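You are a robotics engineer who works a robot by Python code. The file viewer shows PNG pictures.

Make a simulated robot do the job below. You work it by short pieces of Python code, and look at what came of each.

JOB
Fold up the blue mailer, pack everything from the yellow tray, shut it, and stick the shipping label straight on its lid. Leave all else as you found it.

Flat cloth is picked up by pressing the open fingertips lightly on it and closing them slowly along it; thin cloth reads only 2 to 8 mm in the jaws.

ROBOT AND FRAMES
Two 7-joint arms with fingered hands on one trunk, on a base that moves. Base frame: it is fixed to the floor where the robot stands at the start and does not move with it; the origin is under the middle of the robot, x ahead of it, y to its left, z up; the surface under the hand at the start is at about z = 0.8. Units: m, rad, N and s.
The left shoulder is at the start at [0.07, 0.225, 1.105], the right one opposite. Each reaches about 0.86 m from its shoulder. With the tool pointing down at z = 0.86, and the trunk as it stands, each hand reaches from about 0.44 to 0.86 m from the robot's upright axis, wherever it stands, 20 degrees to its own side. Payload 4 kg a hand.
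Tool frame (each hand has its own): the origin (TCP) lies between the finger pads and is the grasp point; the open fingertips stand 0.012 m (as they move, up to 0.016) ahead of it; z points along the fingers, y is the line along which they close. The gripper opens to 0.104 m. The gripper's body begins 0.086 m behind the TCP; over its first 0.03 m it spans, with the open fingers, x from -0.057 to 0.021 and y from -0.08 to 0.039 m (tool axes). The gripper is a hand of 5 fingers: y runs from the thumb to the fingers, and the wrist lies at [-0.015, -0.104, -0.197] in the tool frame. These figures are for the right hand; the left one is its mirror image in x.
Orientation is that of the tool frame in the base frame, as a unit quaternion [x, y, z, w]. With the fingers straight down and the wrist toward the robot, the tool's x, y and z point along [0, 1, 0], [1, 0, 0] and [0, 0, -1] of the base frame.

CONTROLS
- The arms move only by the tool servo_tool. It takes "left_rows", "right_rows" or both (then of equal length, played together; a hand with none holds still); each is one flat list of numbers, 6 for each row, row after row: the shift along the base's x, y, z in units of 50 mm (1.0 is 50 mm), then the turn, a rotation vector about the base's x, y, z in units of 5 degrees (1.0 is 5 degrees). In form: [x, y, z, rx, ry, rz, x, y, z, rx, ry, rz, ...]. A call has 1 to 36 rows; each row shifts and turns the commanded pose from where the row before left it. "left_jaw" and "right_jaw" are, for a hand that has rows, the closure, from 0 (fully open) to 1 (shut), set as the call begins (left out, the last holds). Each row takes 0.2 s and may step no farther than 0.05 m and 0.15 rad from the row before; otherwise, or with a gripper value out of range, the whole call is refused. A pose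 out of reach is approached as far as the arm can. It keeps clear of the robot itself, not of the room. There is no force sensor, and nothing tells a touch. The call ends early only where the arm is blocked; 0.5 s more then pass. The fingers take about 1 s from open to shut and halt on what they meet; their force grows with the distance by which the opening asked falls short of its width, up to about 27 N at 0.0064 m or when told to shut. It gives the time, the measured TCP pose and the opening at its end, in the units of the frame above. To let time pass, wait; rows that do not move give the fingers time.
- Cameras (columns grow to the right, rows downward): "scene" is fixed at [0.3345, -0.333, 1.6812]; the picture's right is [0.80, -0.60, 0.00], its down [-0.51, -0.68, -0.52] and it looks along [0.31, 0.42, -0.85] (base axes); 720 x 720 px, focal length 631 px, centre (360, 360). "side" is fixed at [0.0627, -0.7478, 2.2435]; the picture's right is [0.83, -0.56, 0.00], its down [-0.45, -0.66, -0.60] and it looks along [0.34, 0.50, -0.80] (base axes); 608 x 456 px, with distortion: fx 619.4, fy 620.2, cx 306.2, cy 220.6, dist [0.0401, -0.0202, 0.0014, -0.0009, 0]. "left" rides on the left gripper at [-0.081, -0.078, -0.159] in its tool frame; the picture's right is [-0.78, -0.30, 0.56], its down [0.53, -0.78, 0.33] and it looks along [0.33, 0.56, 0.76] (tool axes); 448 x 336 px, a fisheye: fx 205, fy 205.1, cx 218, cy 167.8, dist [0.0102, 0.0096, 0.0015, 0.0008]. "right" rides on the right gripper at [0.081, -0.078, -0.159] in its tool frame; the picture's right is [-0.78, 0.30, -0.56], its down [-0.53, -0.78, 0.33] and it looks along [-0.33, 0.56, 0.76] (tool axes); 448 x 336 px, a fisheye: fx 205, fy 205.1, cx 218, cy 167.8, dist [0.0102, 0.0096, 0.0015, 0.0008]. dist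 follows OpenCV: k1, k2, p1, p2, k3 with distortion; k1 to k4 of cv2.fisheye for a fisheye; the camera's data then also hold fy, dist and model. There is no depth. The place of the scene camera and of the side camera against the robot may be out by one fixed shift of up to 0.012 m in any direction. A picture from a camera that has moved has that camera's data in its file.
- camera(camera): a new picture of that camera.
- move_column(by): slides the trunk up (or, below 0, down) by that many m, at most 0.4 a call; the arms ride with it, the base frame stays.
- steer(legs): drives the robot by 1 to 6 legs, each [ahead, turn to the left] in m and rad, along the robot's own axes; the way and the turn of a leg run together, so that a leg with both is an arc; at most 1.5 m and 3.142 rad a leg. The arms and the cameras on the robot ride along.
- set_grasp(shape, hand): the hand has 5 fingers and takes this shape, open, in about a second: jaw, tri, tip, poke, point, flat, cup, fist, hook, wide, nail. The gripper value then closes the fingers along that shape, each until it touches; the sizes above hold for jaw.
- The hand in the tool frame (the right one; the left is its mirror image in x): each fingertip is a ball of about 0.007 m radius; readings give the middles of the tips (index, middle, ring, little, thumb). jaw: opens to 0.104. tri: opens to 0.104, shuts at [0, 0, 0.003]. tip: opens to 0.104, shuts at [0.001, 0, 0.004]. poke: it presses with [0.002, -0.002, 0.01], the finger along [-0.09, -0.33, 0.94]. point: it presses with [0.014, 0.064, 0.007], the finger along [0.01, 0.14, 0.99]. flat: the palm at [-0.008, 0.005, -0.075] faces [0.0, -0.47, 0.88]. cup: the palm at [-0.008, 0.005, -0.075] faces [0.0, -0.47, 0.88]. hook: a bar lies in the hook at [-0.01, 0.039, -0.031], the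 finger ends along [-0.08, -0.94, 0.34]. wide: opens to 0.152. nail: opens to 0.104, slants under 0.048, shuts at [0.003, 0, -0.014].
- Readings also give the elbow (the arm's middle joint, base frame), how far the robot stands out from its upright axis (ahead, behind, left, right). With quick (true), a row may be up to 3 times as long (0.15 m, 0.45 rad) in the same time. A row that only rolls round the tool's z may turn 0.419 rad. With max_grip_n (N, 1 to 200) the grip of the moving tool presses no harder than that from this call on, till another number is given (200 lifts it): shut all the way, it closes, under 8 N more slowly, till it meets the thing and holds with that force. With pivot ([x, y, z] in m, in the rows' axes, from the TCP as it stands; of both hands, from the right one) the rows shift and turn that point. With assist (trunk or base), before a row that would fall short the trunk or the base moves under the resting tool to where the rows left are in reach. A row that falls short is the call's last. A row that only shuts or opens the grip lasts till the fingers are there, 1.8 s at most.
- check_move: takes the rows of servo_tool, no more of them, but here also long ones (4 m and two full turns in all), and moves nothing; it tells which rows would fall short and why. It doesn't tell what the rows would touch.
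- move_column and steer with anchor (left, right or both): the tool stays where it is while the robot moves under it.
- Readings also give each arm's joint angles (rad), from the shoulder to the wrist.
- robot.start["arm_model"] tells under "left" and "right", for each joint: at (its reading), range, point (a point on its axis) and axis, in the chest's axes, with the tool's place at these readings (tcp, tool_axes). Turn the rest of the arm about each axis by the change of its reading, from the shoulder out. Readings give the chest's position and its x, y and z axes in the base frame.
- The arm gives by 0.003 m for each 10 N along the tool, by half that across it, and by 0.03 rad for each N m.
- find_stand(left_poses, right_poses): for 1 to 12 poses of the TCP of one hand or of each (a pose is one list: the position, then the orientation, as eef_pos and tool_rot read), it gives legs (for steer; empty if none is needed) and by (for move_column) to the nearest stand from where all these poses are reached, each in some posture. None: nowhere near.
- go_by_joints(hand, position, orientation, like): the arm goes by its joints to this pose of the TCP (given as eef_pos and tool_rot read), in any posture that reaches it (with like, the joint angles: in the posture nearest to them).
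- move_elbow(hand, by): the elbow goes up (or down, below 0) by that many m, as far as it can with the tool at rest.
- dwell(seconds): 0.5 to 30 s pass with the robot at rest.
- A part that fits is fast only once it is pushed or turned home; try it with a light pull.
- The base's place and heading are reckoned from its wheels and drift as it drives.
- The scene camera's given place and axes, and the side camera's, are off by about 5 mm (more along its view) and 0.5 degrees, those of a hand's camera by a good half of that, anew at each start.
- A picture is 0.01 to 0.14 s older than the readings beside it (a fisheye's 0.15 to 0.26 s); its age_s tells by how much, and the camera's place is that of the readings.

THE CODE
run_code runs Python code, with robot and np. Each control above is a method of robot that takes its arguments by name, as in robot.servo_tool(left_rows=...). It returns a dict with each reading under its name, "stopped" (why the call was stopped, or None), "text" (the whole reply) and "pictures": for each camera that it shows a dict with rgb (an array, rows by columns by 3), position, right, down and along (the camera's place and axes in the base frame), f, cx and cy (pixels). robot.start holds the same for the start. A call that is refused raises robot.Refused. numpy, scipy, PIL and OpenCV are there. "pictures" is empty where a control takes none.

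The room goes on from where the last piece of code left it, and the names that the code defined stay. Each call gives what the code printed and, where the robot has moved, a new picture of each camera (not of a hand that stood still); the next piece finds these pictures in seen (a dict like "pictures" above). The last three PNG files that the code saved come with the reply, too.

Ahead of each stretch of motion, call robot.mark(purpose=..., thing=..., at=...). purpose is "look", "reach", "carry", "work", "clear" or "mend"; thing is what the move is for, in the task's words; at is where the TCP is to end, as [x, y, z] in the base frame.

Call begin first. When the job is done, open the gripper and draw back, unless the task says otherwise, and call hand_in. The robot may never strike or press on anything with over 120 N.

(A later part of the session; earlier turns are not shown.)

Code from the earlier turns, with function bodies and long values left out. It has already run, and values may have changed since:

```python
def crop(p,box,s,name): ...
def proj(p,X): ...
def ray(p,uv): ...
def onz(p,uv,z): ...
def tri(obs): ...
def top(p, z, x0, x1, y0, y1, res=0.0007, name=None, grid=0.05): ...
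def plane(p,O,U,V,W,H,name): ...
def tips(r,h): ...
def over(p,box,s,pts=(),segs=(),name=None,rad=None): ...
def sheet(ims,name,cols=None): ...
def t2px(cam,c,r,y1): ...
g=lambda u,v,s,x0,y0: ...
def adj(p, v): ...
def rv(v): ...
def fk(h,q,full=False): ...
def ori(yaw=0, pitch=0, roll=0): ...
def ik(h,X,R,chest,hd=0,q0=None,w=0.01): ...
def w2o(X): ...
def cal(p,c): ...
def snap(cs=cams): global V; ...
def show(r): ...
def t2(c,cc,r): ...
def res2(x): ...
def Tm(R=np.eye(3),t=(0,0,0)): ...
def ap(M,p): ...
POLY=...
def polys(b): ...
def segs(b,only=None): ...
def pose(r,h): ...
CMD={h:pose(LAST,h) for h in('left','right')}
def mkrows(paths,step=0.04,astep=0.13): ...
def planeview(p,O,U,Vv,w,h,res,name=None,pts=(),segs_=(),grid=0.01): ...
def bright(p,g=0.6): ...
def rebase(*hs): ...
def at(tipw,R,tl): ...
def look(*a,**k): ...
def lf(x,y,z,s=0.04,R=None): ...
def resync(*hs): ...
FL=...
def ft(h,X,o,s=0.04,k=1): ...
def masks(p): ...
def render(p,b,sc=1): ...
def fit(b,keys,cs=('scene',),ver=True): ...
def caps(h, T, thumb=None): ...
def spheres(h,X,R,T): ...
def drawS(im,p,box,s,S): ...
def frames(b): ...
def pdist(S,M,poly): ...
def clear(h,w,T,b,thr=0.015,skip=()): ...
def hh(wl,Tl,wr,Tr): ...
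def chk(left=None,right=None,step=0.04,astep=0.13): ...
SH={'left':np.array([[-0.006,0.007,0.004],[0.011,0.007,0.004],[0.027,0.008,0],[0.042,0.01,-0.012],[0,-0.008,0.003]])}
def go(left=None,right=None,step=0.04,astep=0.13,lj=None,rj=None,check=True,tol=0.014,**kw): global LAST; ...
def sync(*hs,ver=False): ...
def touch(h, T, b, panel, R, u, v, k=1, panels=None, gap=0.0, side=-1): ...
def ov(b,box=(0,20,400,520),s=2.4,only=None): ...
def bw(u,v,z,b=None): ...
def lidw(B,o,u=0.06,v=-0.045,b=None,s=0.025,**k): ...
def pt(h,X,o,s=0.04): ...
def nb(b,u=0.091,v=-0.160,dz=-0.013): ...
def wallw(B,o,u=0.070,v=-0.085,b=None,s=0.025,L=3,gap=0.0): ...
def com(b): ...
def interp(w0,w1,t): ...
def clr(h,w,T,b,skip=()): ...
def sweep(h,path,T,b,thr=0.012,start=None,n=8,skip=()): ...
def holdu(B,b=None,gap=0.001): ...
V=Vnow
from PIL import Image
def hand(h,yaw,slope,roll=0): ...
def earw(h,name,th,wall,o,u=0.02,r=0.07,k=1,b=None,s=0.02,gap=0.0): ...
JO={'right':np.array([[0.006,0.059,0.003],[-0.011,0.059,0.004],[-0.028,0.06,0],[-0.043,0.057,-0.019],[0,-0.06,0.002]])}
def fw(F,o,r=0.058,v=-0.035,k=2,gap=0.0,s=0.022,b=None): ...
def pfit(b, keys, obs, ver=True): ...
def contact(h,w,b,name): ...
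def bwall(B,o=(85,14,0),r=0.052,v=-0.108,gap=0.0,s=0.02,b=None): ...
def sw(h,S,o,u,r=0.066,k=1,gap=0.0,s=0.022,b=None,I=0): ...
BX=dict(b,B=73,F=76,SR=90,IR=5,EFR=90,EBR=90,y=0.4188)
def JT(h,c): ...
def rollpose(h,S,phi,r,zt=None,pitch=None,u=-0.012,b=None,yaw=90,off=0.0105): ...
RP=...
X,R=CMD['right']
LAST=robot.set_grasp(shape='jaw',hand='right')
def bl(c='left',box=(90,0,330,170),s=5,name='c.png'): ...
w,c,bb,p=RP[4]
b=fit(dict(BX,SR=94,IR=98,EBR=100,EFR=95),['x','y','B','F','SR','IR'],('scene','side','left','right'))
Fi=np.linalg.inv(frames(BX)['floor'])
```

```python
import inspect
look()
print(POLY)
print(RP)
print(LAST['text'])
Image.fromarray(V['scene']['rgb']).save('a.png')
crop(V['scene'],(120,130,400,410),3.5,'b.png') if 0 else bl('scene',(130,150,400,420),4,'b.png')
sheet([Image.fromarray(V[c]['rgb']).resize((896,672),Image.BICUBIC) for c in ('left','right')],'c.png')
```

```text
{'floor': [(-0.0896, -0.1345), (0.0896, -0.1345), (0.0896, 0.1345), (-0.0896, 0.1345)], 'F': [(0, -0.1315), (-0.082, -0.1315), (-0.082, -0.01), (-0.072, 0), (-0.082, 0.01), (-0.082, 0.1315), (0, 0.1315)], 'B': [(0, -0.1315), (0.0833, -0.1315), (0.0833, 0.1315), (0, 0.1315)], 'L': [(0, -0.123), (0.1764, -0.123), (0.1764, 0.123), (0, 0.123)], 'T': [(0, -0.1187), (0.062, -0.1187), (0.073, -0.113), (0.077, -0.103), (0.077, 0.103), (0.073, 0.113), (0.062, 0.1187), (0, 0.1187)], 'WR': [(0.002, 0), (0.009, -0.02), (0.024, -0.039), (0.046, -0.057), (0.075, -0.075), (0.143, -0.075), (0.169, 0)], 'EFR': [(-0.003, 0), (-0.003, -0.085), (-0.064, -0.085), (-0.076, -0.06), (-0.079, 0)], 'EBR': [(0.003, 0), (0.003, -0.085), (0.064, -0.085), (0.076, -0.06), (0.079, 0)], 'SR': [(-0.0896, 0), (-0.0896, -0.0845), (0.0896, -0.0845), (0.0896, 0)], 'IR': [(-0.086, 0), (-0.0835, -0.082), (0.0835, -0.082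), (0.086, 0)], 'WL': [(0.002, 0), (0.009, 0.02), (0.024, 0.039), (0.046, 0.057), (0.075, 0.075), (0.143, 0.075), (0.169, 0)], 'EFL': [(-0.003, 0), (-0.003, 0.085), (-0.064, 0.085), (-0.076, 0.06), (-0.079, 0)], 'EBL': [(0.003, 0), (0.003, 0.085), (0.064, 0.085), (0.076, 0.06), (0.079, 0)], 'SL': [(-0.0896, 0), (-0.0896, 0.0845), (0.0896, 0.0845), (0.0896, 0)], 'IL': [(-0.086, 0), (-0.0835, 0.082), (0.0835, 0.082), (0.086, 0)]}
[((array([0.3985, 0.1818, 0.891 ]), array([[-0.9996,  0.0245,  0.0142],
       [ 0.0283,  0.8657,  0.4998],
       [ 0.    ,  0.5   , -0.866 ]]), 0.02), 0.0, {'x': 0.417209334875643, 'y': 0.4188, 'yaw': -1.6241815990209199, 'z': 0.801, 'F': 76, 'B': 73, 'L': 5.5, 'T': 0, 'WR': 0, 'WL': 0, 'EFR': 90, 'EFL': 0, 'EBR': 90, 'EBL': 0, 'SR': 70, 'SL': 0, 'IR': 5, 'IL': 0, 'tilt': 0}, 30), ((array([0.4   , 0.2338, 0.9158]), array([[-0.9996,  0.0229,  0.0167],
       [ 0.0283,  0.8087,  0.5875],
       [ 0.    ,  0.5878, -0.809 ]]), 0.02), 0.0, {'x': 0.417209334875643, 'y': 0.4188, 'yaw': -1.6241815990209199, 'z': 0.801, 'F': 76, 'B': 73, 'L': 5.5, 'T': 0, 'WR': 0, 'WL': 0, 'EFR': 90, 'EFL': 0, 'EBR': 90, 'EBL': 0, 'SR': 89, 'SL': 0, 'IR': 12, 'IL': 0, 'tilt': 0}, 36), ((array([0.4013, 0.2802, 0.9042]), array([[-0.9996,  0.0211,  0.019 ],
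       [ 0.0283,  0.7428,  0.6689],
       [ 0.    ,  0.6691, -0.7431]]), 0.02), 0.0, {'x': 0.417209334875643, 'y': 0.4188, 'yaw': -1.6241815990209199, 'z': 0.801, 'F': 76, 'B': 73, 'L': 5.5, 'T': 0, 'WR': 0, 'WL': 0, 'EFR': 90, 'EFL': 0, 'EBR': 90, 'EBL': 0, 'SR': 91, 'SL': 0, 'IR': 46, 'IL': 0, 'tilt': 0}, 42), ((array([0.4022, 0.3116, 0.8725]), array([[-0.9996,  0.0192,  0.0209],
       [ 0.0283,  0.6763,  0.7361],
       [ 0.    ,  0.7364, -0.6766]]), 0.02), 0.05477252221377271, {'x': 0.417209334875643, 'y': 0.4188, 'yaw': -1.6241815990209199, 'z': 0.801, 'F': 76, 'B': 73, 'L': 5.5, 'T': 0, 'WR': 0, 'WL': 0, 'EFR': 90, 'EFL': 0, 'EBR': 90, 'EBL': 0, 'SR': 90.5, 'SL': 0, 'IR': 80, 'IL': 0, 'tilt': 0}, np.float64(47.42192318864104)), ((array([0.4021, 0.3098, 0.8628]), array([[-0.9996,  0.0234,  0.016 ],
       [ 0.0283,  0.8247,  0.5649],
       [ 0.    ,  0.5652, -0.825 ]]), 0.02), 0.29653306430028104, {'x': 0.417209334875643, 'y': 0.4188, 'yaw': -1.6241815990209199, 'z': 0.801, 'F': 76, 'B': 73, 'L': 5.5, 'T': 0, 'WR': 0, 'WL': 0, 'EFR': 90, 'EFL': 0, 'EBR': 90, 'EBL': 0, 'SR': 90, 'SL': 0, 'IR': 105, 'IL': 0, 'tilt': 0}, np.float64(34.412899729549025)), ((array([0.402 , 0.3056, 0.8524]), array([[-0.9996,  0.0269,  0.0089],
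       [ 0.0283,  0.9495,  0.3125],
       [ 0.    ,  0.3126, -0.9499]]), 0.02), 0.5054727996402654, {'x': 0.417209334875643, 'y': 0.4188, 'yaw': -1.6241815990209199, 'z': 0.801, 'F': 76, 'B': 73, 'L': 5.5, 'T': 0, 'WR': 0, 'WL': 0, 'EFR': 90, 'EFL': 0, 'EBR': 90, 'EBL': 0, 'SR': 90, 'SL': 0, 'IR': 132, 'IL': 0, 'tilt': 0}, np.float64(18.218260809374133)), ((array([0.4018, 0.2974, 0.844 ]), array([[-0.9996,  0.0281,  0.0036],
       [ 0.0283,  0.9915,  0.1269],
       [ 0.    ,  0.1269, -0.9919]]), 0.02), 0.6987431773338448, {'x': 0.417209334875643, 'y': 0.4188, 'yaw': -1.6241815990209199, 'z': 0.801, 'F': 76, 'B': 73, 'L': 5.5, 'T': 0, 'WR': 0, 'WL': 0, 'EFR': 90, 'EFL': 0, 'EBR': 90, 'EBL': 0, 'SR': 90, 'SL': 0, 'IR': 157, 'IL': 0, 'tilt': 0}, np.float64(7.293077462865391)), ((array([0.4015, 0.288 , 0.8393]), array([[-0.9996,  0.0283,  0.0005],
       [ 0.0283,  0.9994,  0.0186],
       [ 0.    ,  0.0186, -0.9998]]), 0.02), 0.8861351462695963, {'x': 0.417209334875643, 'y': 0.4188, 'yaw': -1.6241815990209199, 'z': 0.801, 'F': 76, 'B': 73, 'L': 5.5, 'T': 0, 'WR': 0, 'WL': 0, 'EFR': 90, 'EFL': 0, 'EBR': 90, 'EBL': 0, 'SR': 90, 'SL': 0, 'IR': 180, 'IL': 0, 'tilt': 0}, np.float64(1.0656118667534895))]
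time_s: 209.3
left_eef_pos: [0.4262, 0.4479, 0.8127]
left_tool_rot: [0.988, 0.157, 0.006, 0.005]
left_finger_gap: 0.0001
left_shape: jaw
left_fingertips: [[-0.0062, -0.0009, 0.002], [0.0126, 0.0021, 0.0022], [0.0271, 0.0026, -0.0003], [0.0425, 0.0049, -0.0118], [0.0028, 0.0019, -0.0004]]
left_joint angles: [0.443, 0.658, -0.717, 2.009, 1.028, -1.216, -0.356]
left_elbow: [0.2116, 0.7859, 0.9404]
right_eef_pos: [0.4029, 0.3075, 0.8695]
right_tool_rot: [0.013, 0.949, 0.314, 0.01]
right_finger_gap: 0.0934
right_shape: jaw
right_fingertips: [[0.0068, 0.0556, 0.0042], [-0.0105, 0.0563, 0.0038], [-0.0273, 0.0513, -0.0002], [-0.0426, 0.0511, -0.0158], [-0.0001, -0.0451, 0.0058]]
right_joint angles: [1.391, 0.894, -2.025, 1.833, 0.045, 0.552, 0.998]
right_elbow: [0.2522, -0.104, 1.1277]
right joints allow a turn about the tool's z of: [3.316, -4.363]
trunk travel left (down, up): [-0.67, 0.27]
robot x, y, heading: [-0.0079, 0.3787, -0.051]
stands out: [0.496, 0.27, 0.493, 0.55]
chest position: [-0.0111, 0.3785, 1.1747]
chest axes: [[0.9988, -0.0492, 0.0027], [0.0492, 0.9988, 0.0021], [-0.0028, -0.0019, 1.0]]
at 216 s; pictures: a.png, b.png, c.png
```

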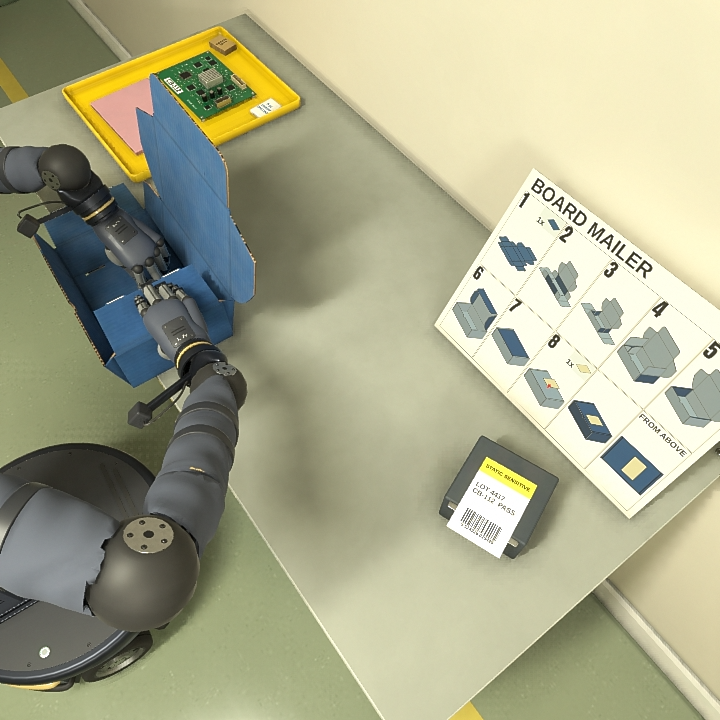

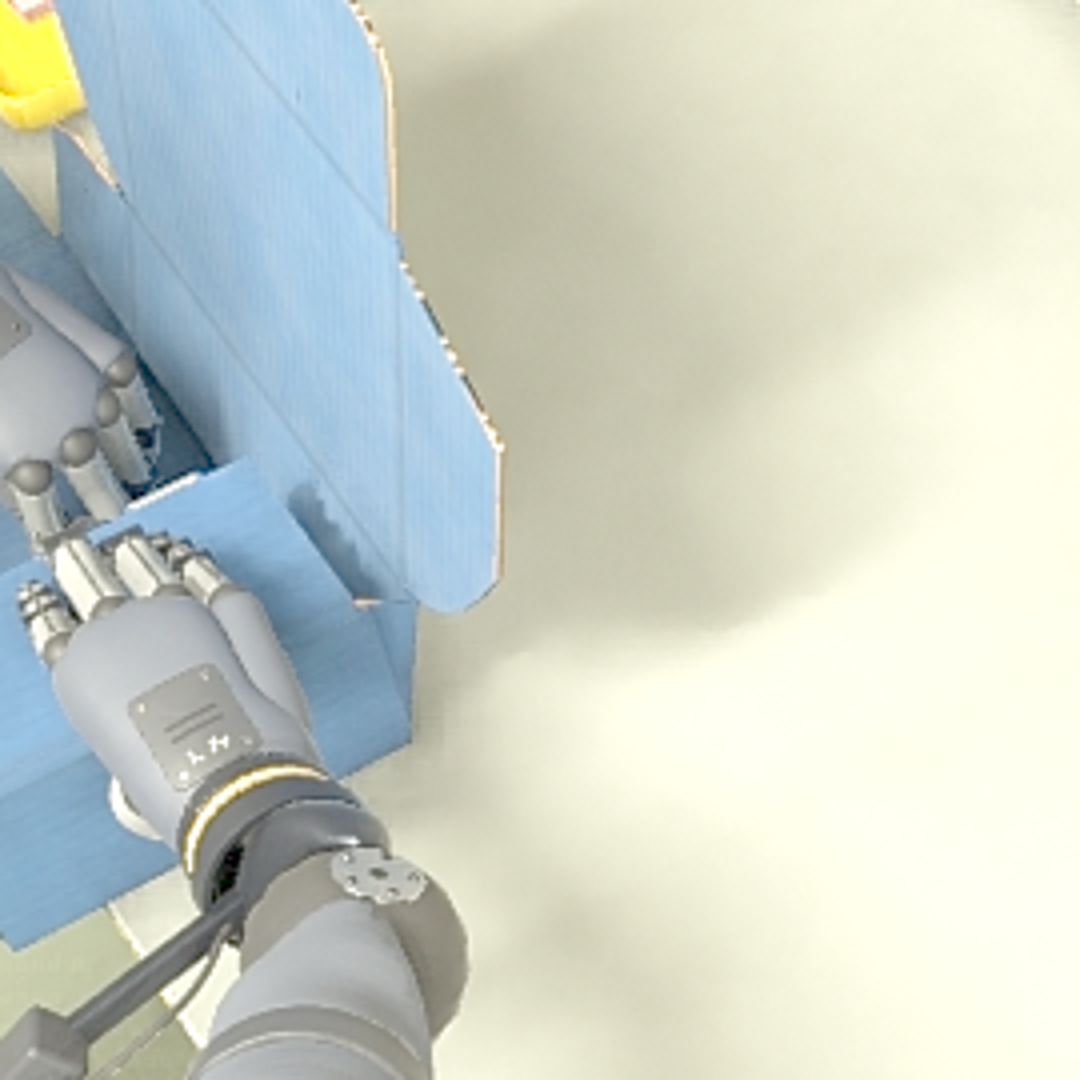

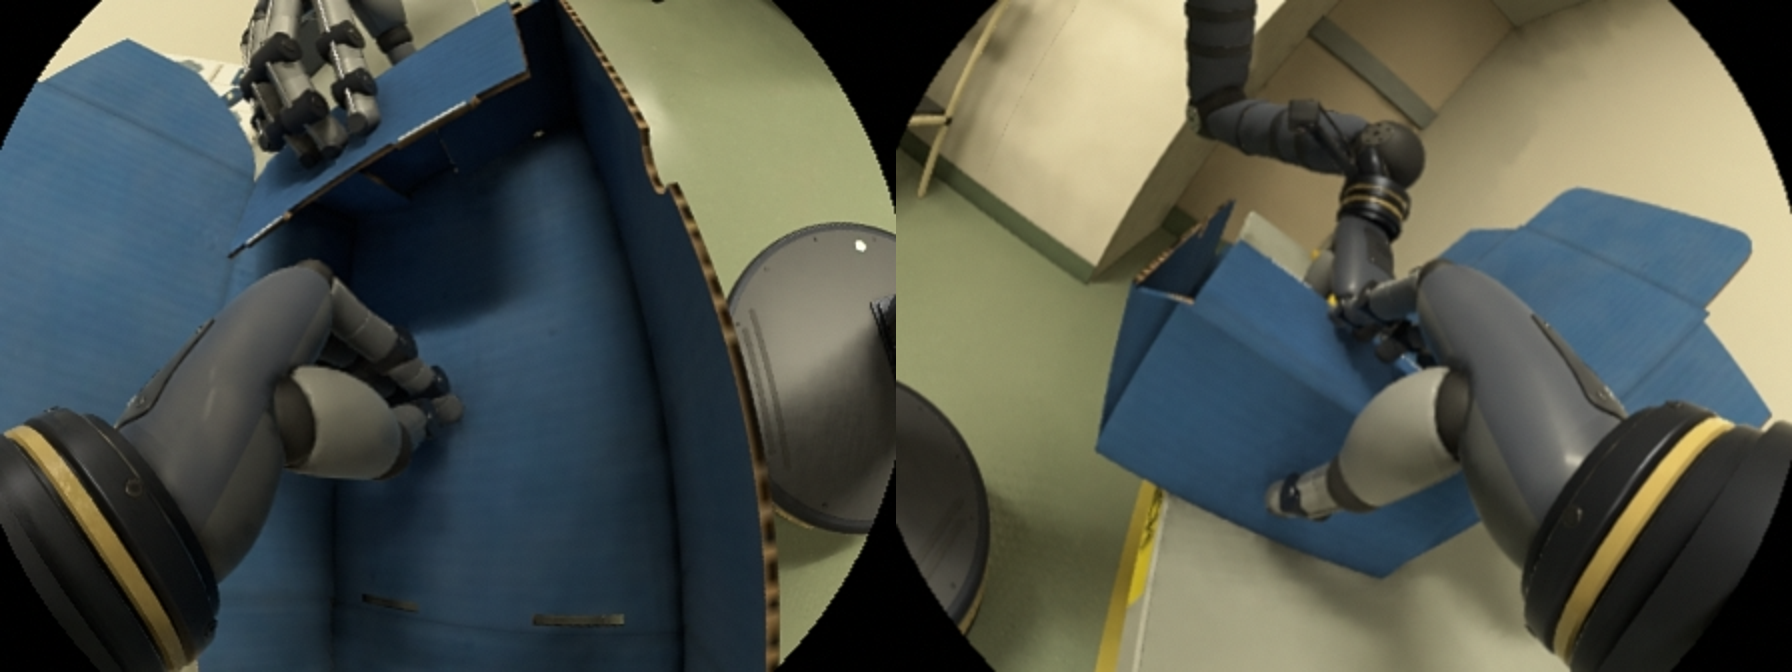

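```python
bl('left',(100,0,320,150),6,'a.png'); bl('right',(90,90,310,300),5,'b.png'); bl('scene',(60,230,260,410),6,'c.png')
```

```text
at 216 s; pictures: a.png, b.png, c.png
```

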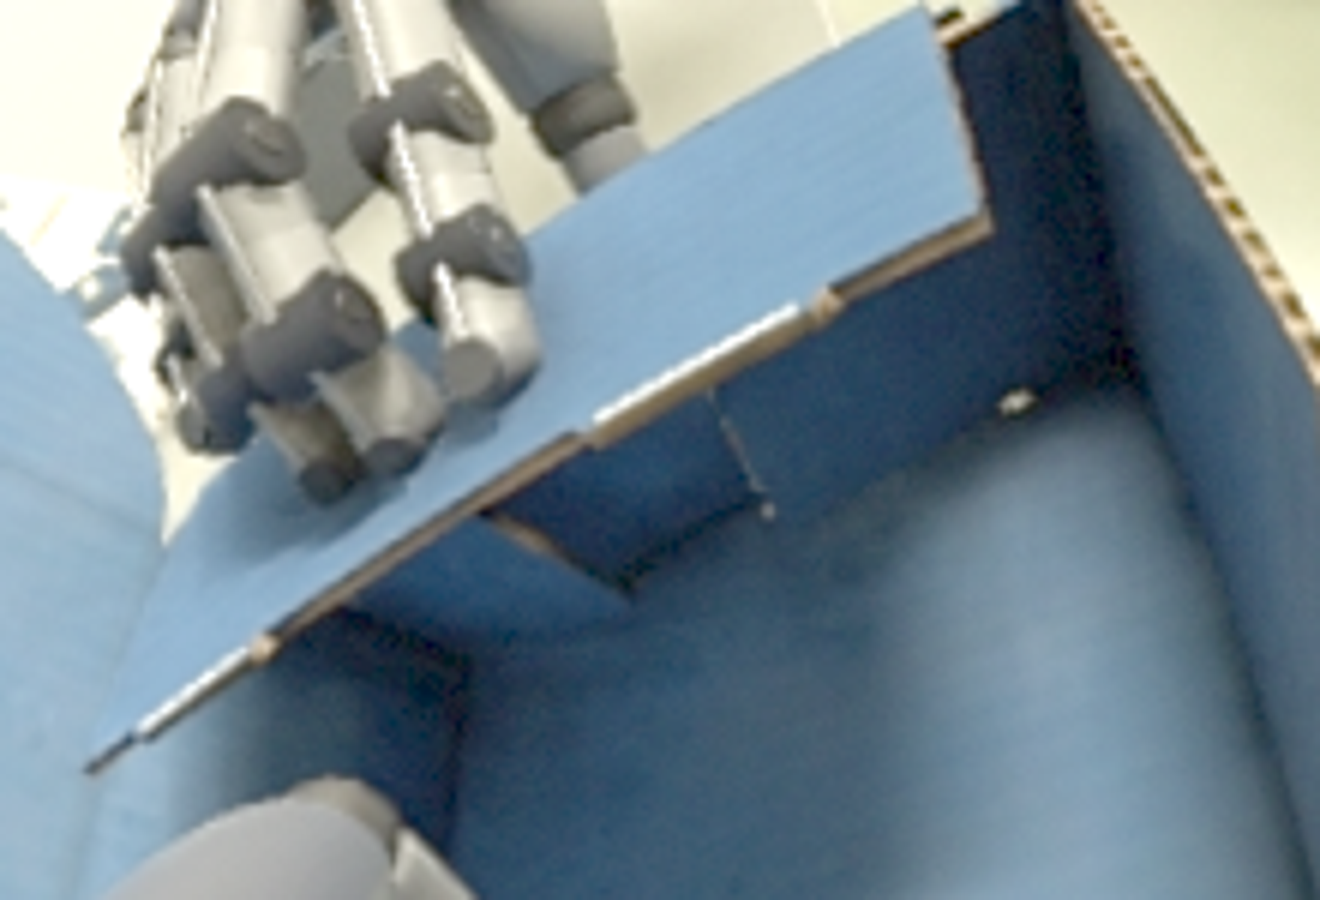

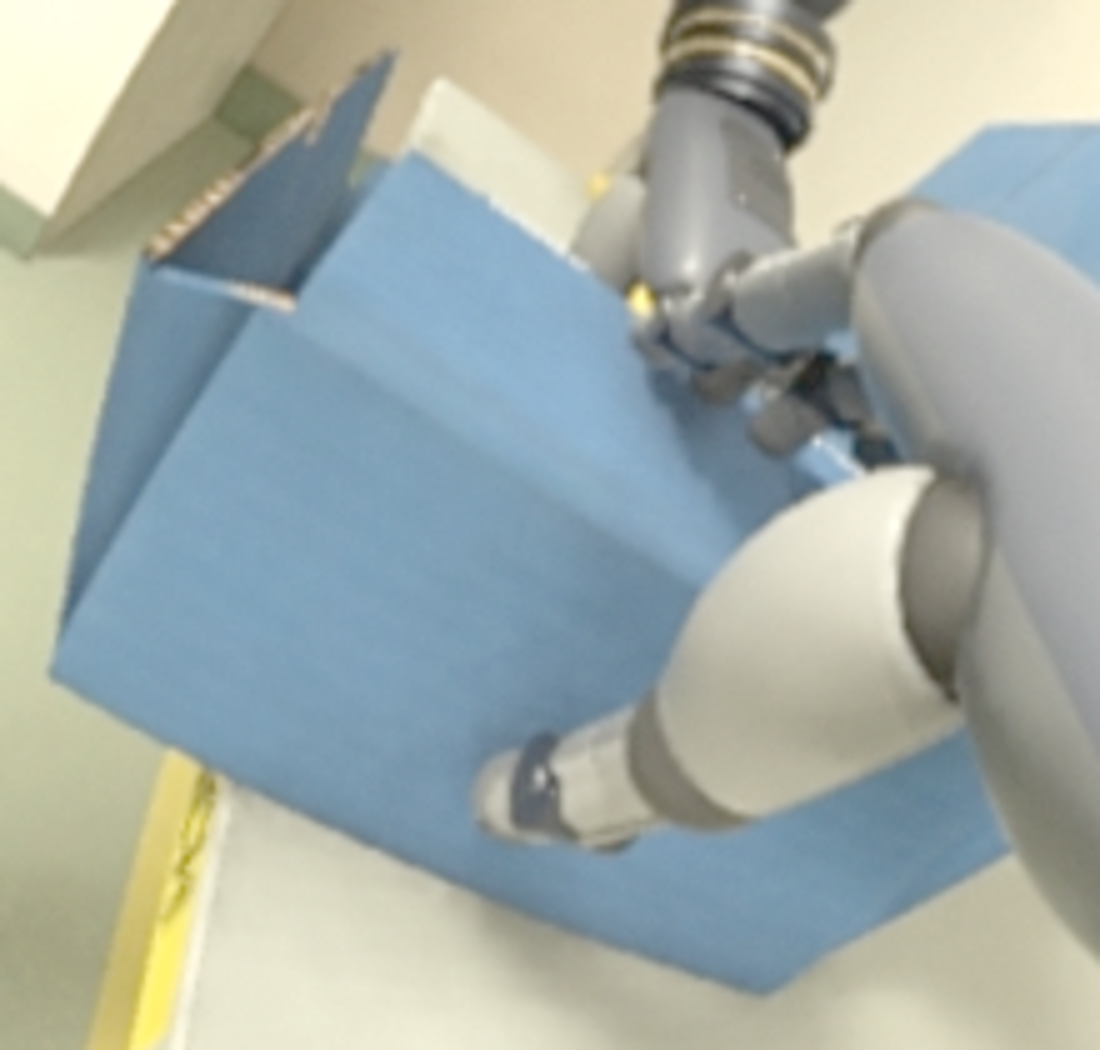

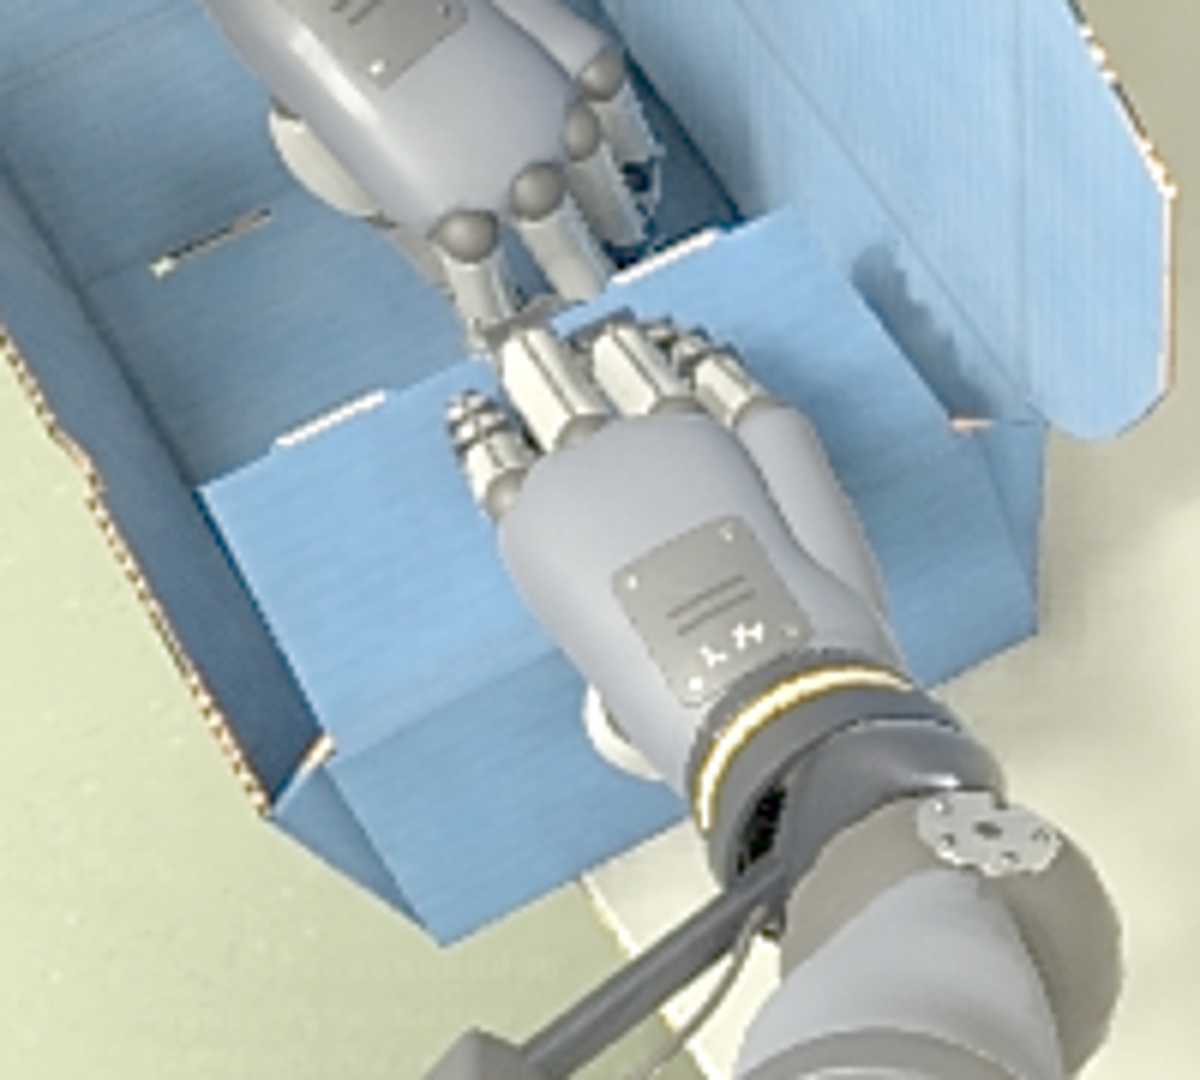

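```python
obs=[('left','IR',(-0.0835,-0.082),(265,36.5)),('left','IR',(0.0835,-0.082),(114.2,128.3)),('left','IR',(-0.086,0),(254.2,1.3)),
('left','EFR',(-0.003,-0.085),(228.3,85.3)),('left','EBR',(0.003,-0.085),(205.3,99.2)),('left','floor',(-0.0896,-0.1315),(289.2,61.7)),('left','floor',(0.0896,-0.1315),(178.3,110.8)),
('right','floor',(-0.0896,-0.1345),(100.4,224)),('right','floor',(0.0896,-0.1345),(243.4,288.6)),('right','SR',(-0.0896,-0.0845),(141,152.4)),('right','IR',(-0.0835,-0.082),(172.4,120.4)),('right','F',(-0.082,-0.1315),(119.6,141)),
('scene','floor',(-0.0896,-0.1345),(133.8,387.5)),('scene','floor',(0.0896,-0.1345),(232.8,335)),('scene','SR',(-0.0896,-0.0845),(114.2,356.7)),('scene','SR',(0.0896,-0.0845),(223,303.3)),
('scene','IR',(-0.0835,-0.082),(92.8,311.3)),('scene','IR',(0.0835,-0.082),(191.2,264.5)),('scene','F',(-0.082,-0.1315),(104.7,365.8)),('scene','B',(0.0833,-0.1315),(234.2,300.8))]
b=dict(BX,SR=97,IR=75,EFR=100,EBR=115)
b1=pfit(b,['x','y','yaw','F','B','SR','IR','EFR','EBR'],obs)
G=frames(b1);Fi=np.linalg.inv(G['floor']);Ii=np.linalg.inv(G['IR'])
for n in('EFR','EBR'):
    for p in POLY[n]:
        X=ap(G[n],(*p,0)); print(n,p,np.round(ap(Fi,X),4),'in IR',np.round(ap(Ii,X),4))
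print(np.round(ap(Ii,tips(LAST,'right')),4))
T=np.vstack([tips(LAST,'left'),tips(LAST,'right')]); sg=segs(b1)
over(V['left'],(100,0,320,150),6,T,sg,'a.png',rad=.007);over(V['right'],(90,90,310,300),5,T,sg,'b.png',rad=.007)
```

```text
{'x': 0.4189, 'y': 0.4194, 'yaw': -2.3743, 'F': 76.5625, 'B': 74.702, 'SR': 93.7086, 'IR': 81.599, 'EFR': 109.2134, 'EBR': 115.7091} [-0.6 -0.4 -0.2 -0.6  1.  -1.7 -0.3  0.2  1.8  0.6  1.9 -4.   0.7 -1.  -0.4 -0.3 -2.2  0.4  1.5 -0.2 -1.2  1.3 -1.4  2.9 -0.9 -2.  -0.1 -1.   0.3 -1.4 -0.8
 -1.5  1.4 -1.2  1.8 -0.7 -0.7 -1.7  1.6 -2.6]
EFR (-0.003, 0) [-0.0903 -0.1315  0.0029] in IR [-0.0903  0.0135  0.0847]
EFR (-0.003, -0.085) [-0.0122 -0.1035  0.0216] in IR [-0.0122 -0.0159  0.0684]
EFR (-0.064, -0.085) [-0.0264 -0.1035  0.0809] in IR [-0.0264 -0.0208  0.0093]
EFR (-0.076, -0.06) [-0.0522 -0.1118  0.0871] in IR [-0.0522 -0.0131  0.0024]
EFR (-0.079, 0) [-0.108  -0.1315  0.0768] in IR [-0.108   0.0075  0.011 ]
EBR (0.003, 0) [ 0.0904 -0.1315  0.0029] in IR [0.0904 0.0135 0.0847]
EBR (0.003, -0.085) [ 0.0165 -0.0946  0.0231] in IR [ 0.0165 -0.0249  0.0676]
EBR (0.064, -0.085) [ 0.0326 -0.0946  0.0819] in IR [ 0.0326 -0.0297  0.009 ]
EBR (0.076, -0.06) [ 0.0575 -0.1055  0.0876] in IR [ 0.0575 -0.0194  0.0025]
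EBR (0.079, 0) [ 0.1104 -0.1315  0.0762] in IR [0.1104 0.0075 0.0117]
[[-0.0189 -0.0601 -0.0049]
 [-0.0016 -0.0607 -0.0057]
 [ 0.0152 -0.0545 -0.0067]
 [ 0.0305 -0.0463 -0.0199]
 [-0.0105  0.0244  0.0497]]
at 216 s; pictures: a.png, b.png
```

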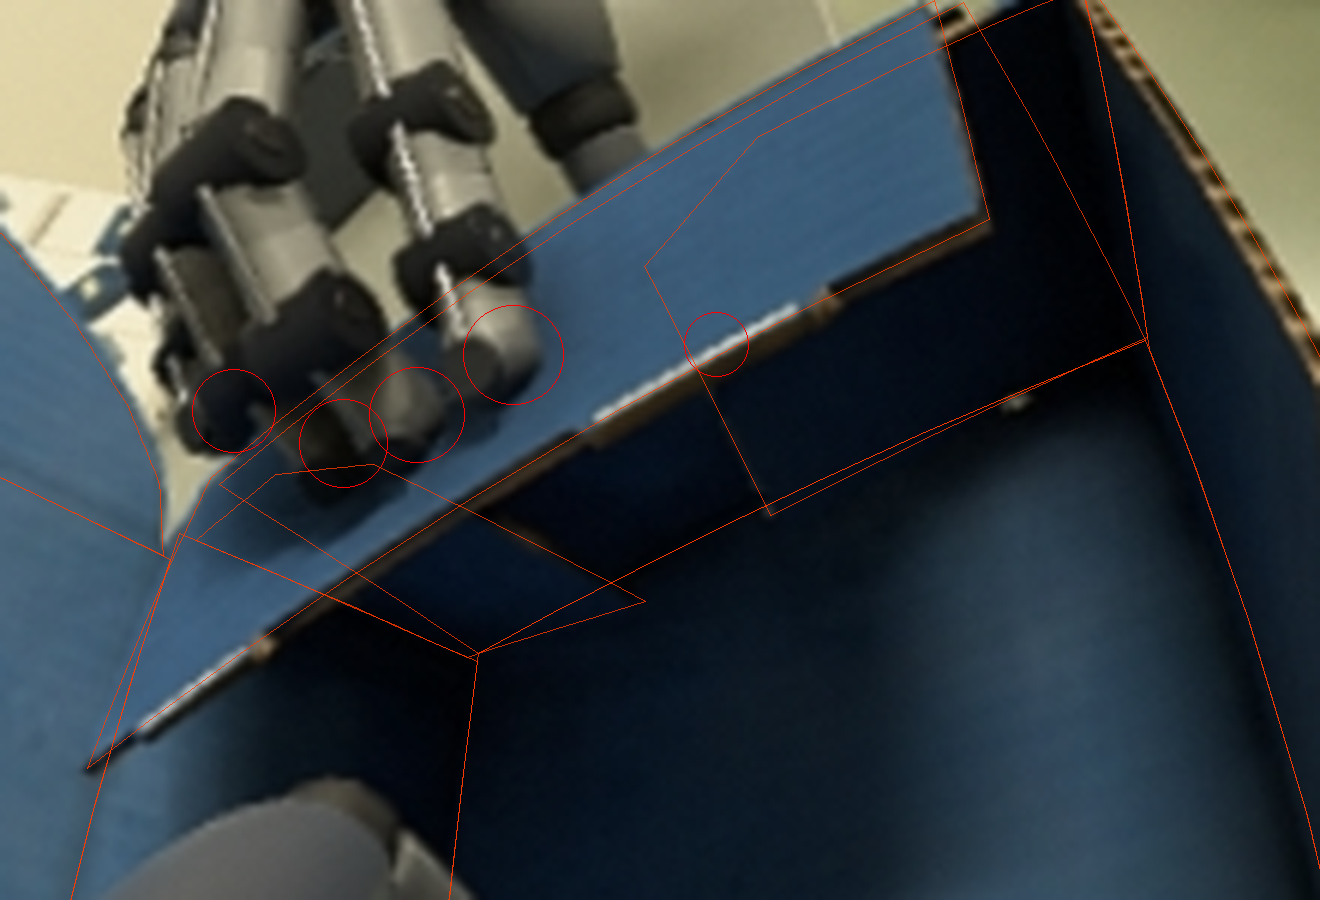

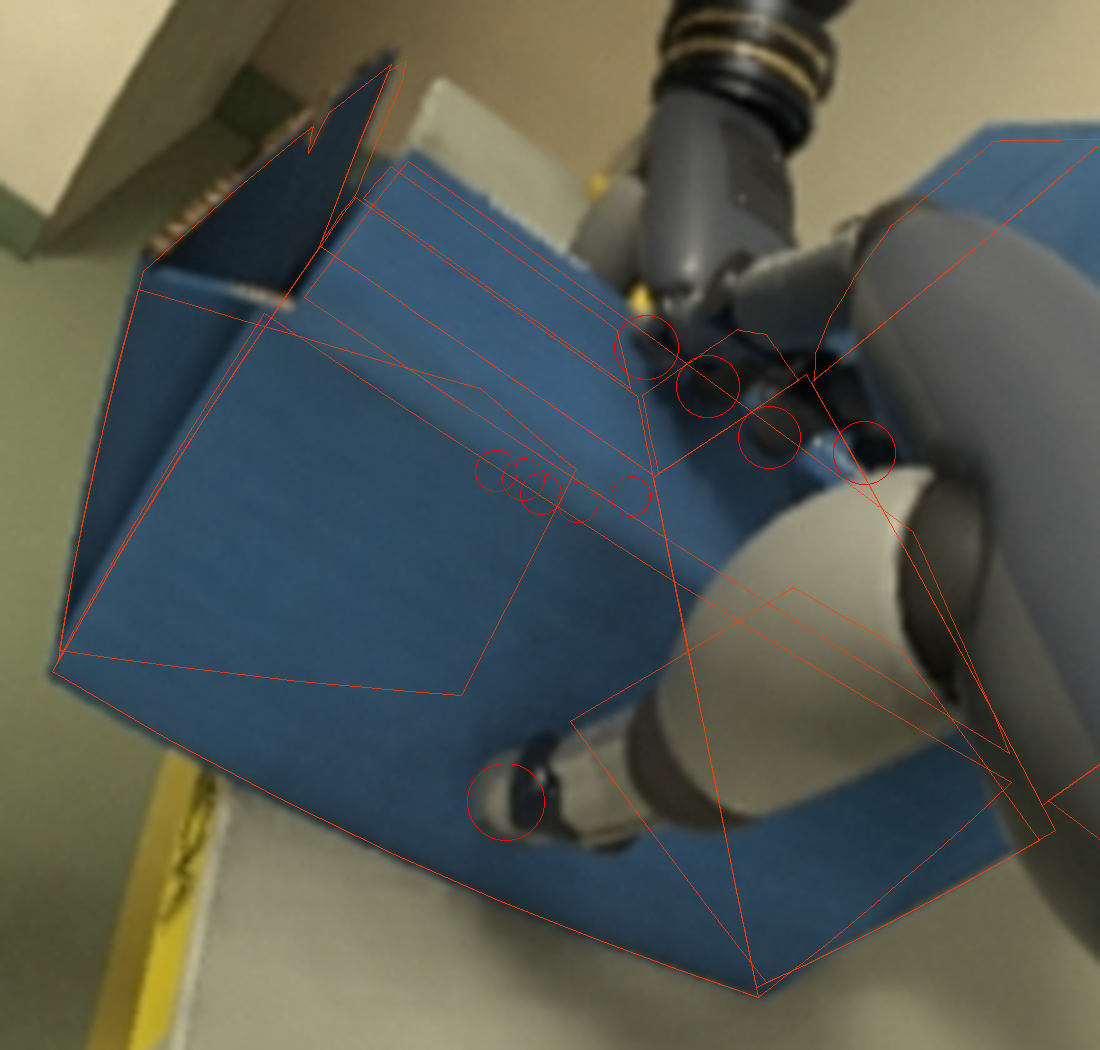

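```python
BX=dict(b1)
X,R=CMD['right']
Xn=X+np.array([-0.0003,-0.008,0])
robot.mark(purpose='work',thing='right inner wall of the mailer',at=[float(x) for x in Xn])
go(right=[(Xn,R,0.003),(Xn,R),(Xn,R)],tol=0.02)
look(BX)
Fi=np.linalg.inv(frames(BX)['floor']); print(np.round(ap(Fi,tips(LAST,'right')),4))
bl('left',(100,0,320,150),6,'a.png'); bl('right',(90,90,310,300),5,'b.png'); bl('scene',(60,230,260,410),6,'c.png')
```

```text
5 rows: every row is in reach
right t 218.3 pos [0.4023 0.3041 0.8678] err mm [0.5 2.3 5. ] deg [ 1.7 -0.2  0.1] gap 0.0951 q [1.403, 0.902, -2.039, 1.831, 0.037, 0.564, 1.009] el [0.252, -0.1053, 1.1296]
[[-0.0186 -0.0668  0.0976]
 [-0.0013 -0.0662  0.099 ]
 [ 0.0146 -0.072   0.0983]
 [ 0.0302 -0.0833  0.1098]
 [-0.0111 -0.1489  0.0355]]
at 221 s; pictures: scene, right, side, a.png, b.png, c.png
```

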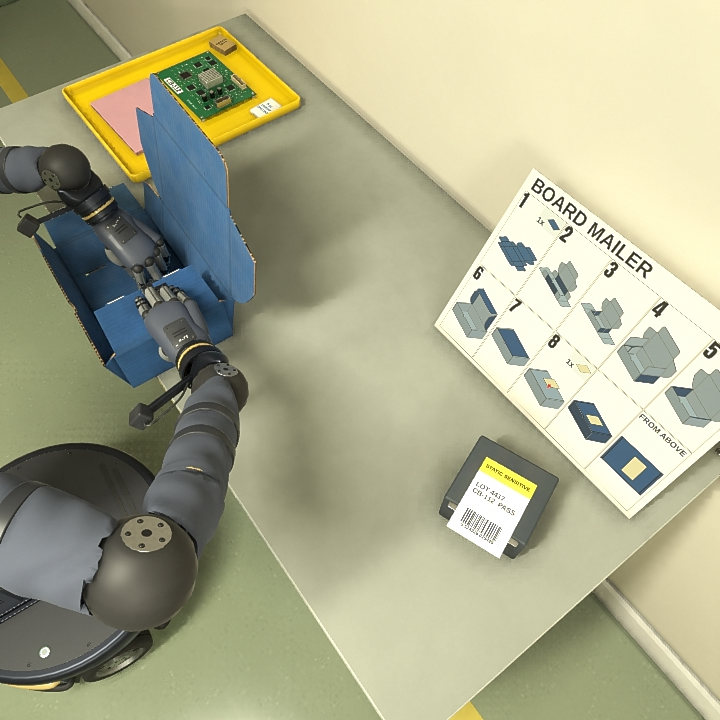

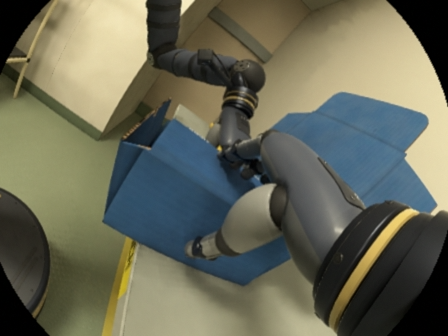

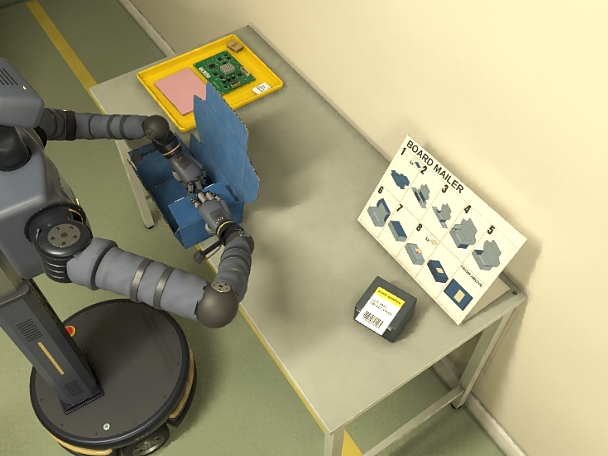

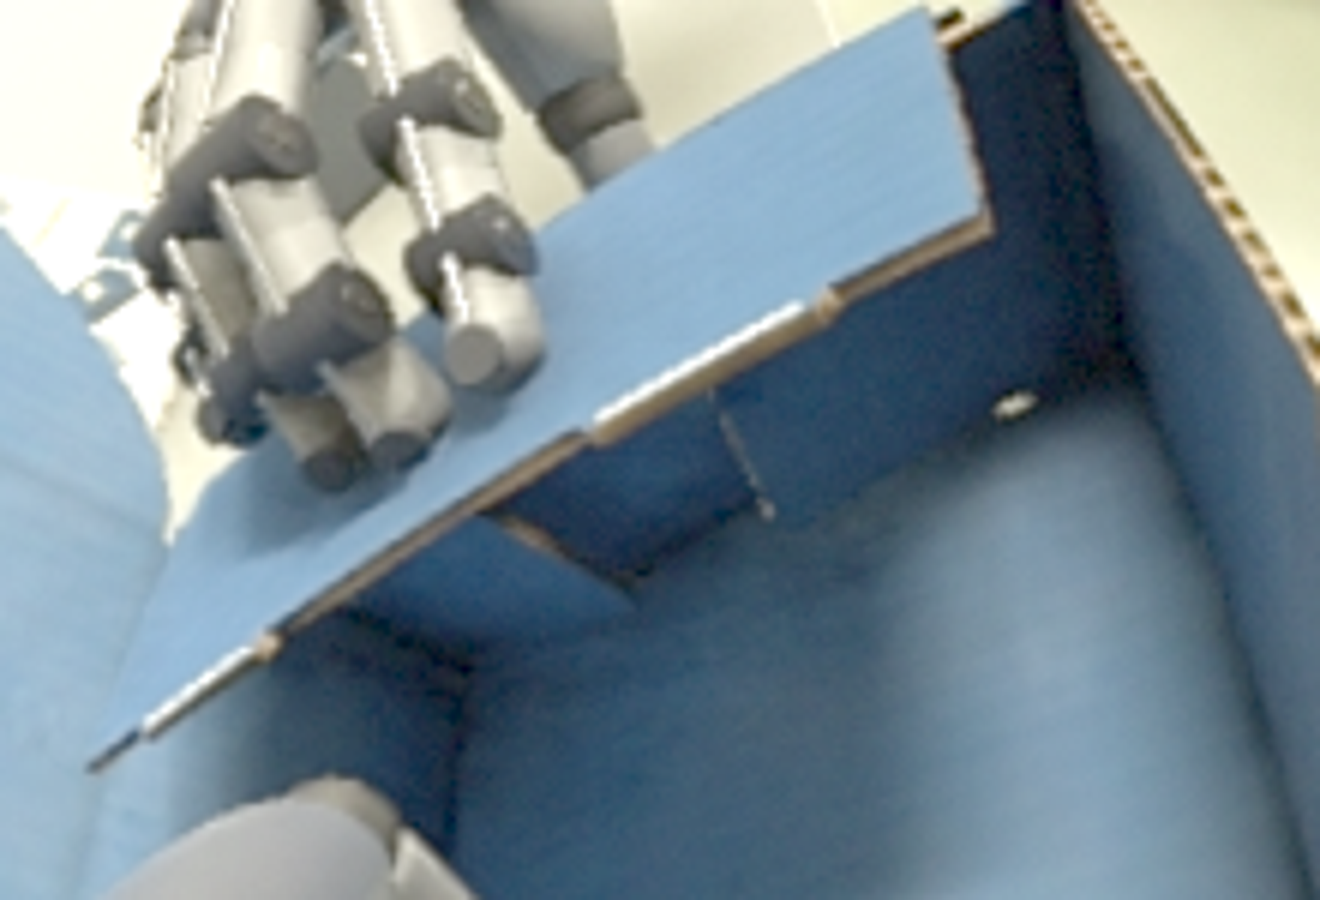

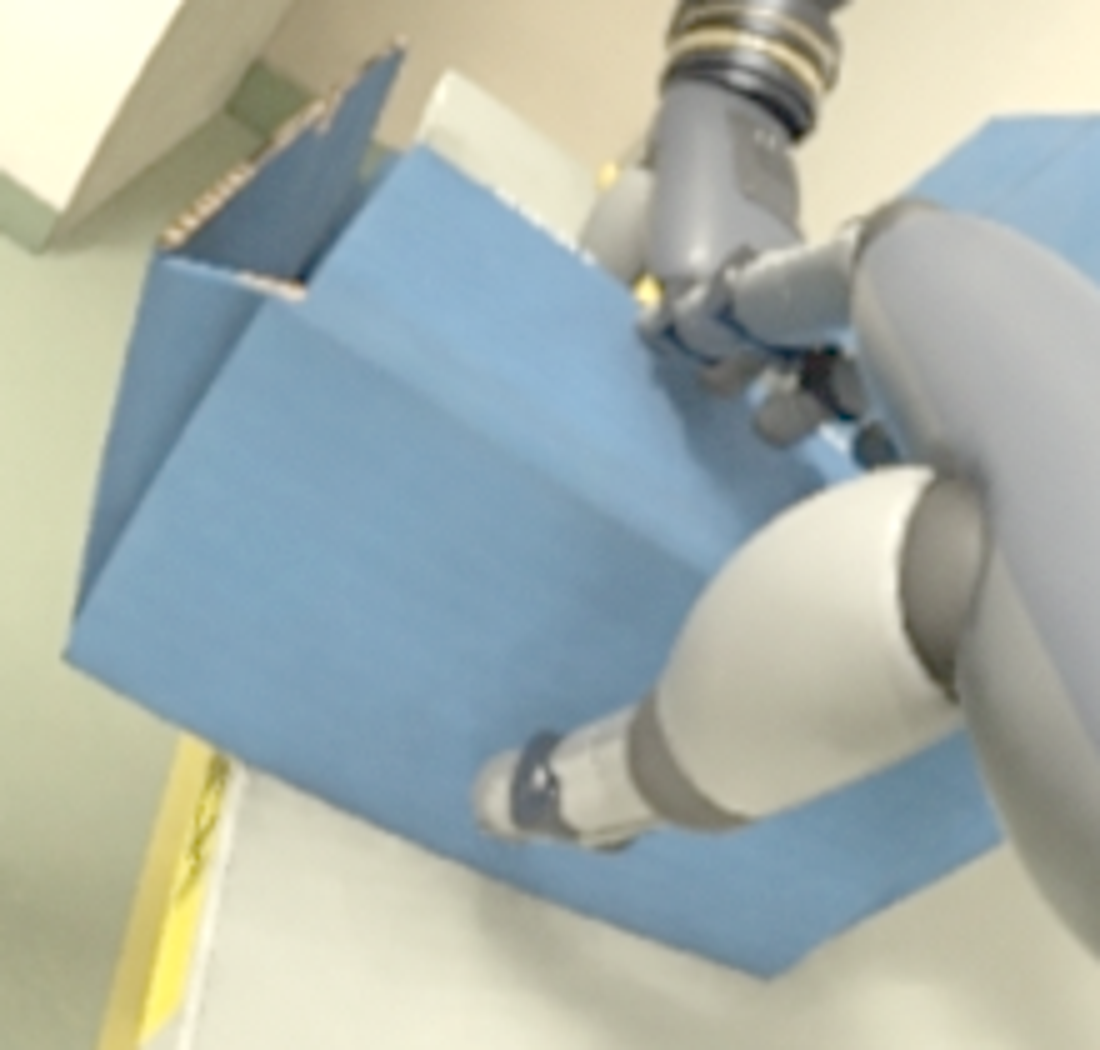

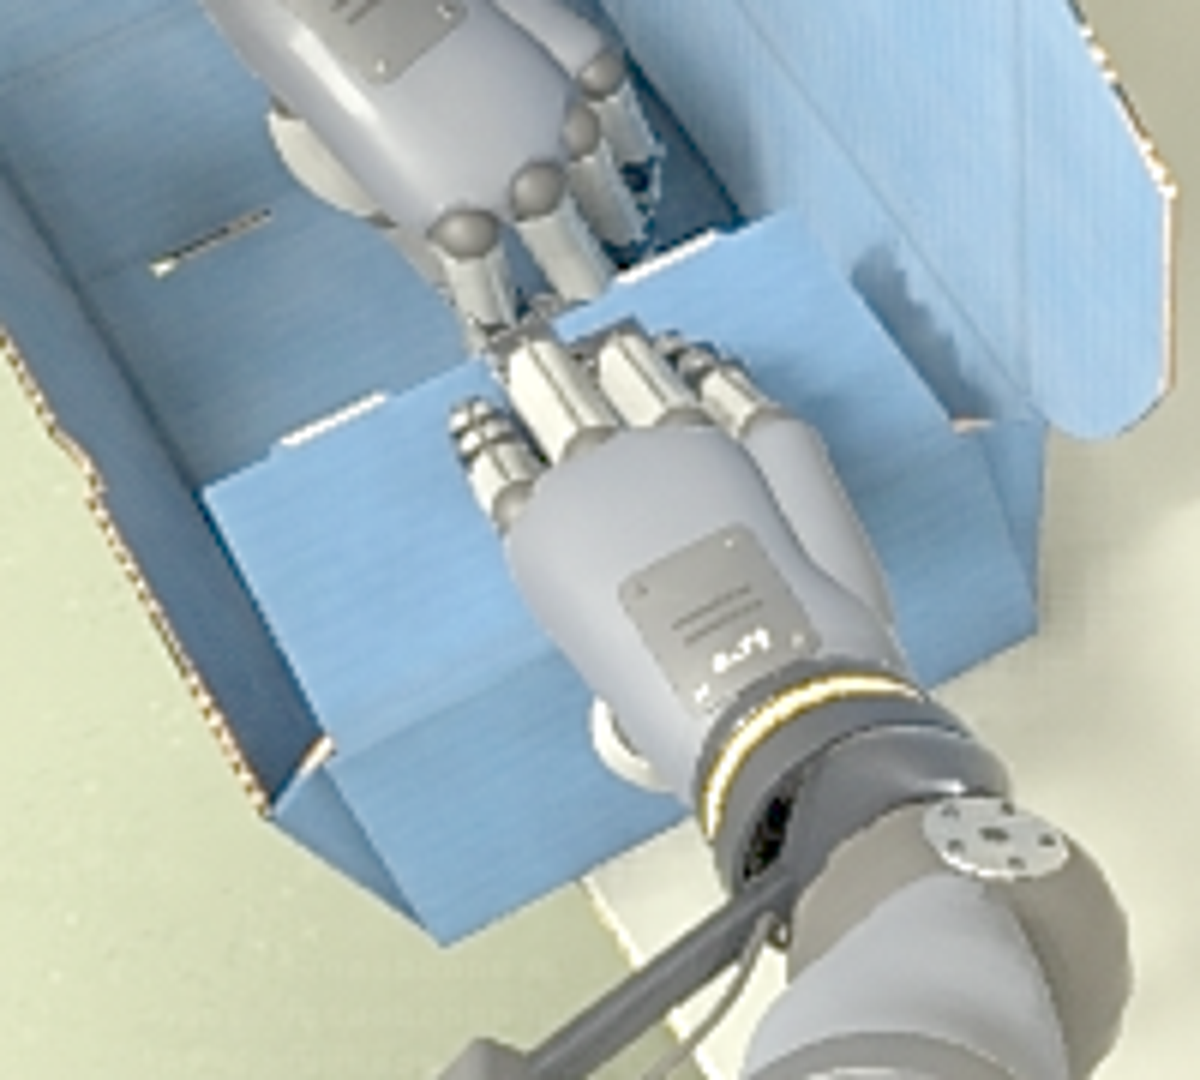

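```python
crop(V['scene'],(50,10,320,200),5,'a.png'); crop(V['side'],(120,20,300,150),7,'b.png')
```

```text
at 221 s; pictures: a.png, b.png
```

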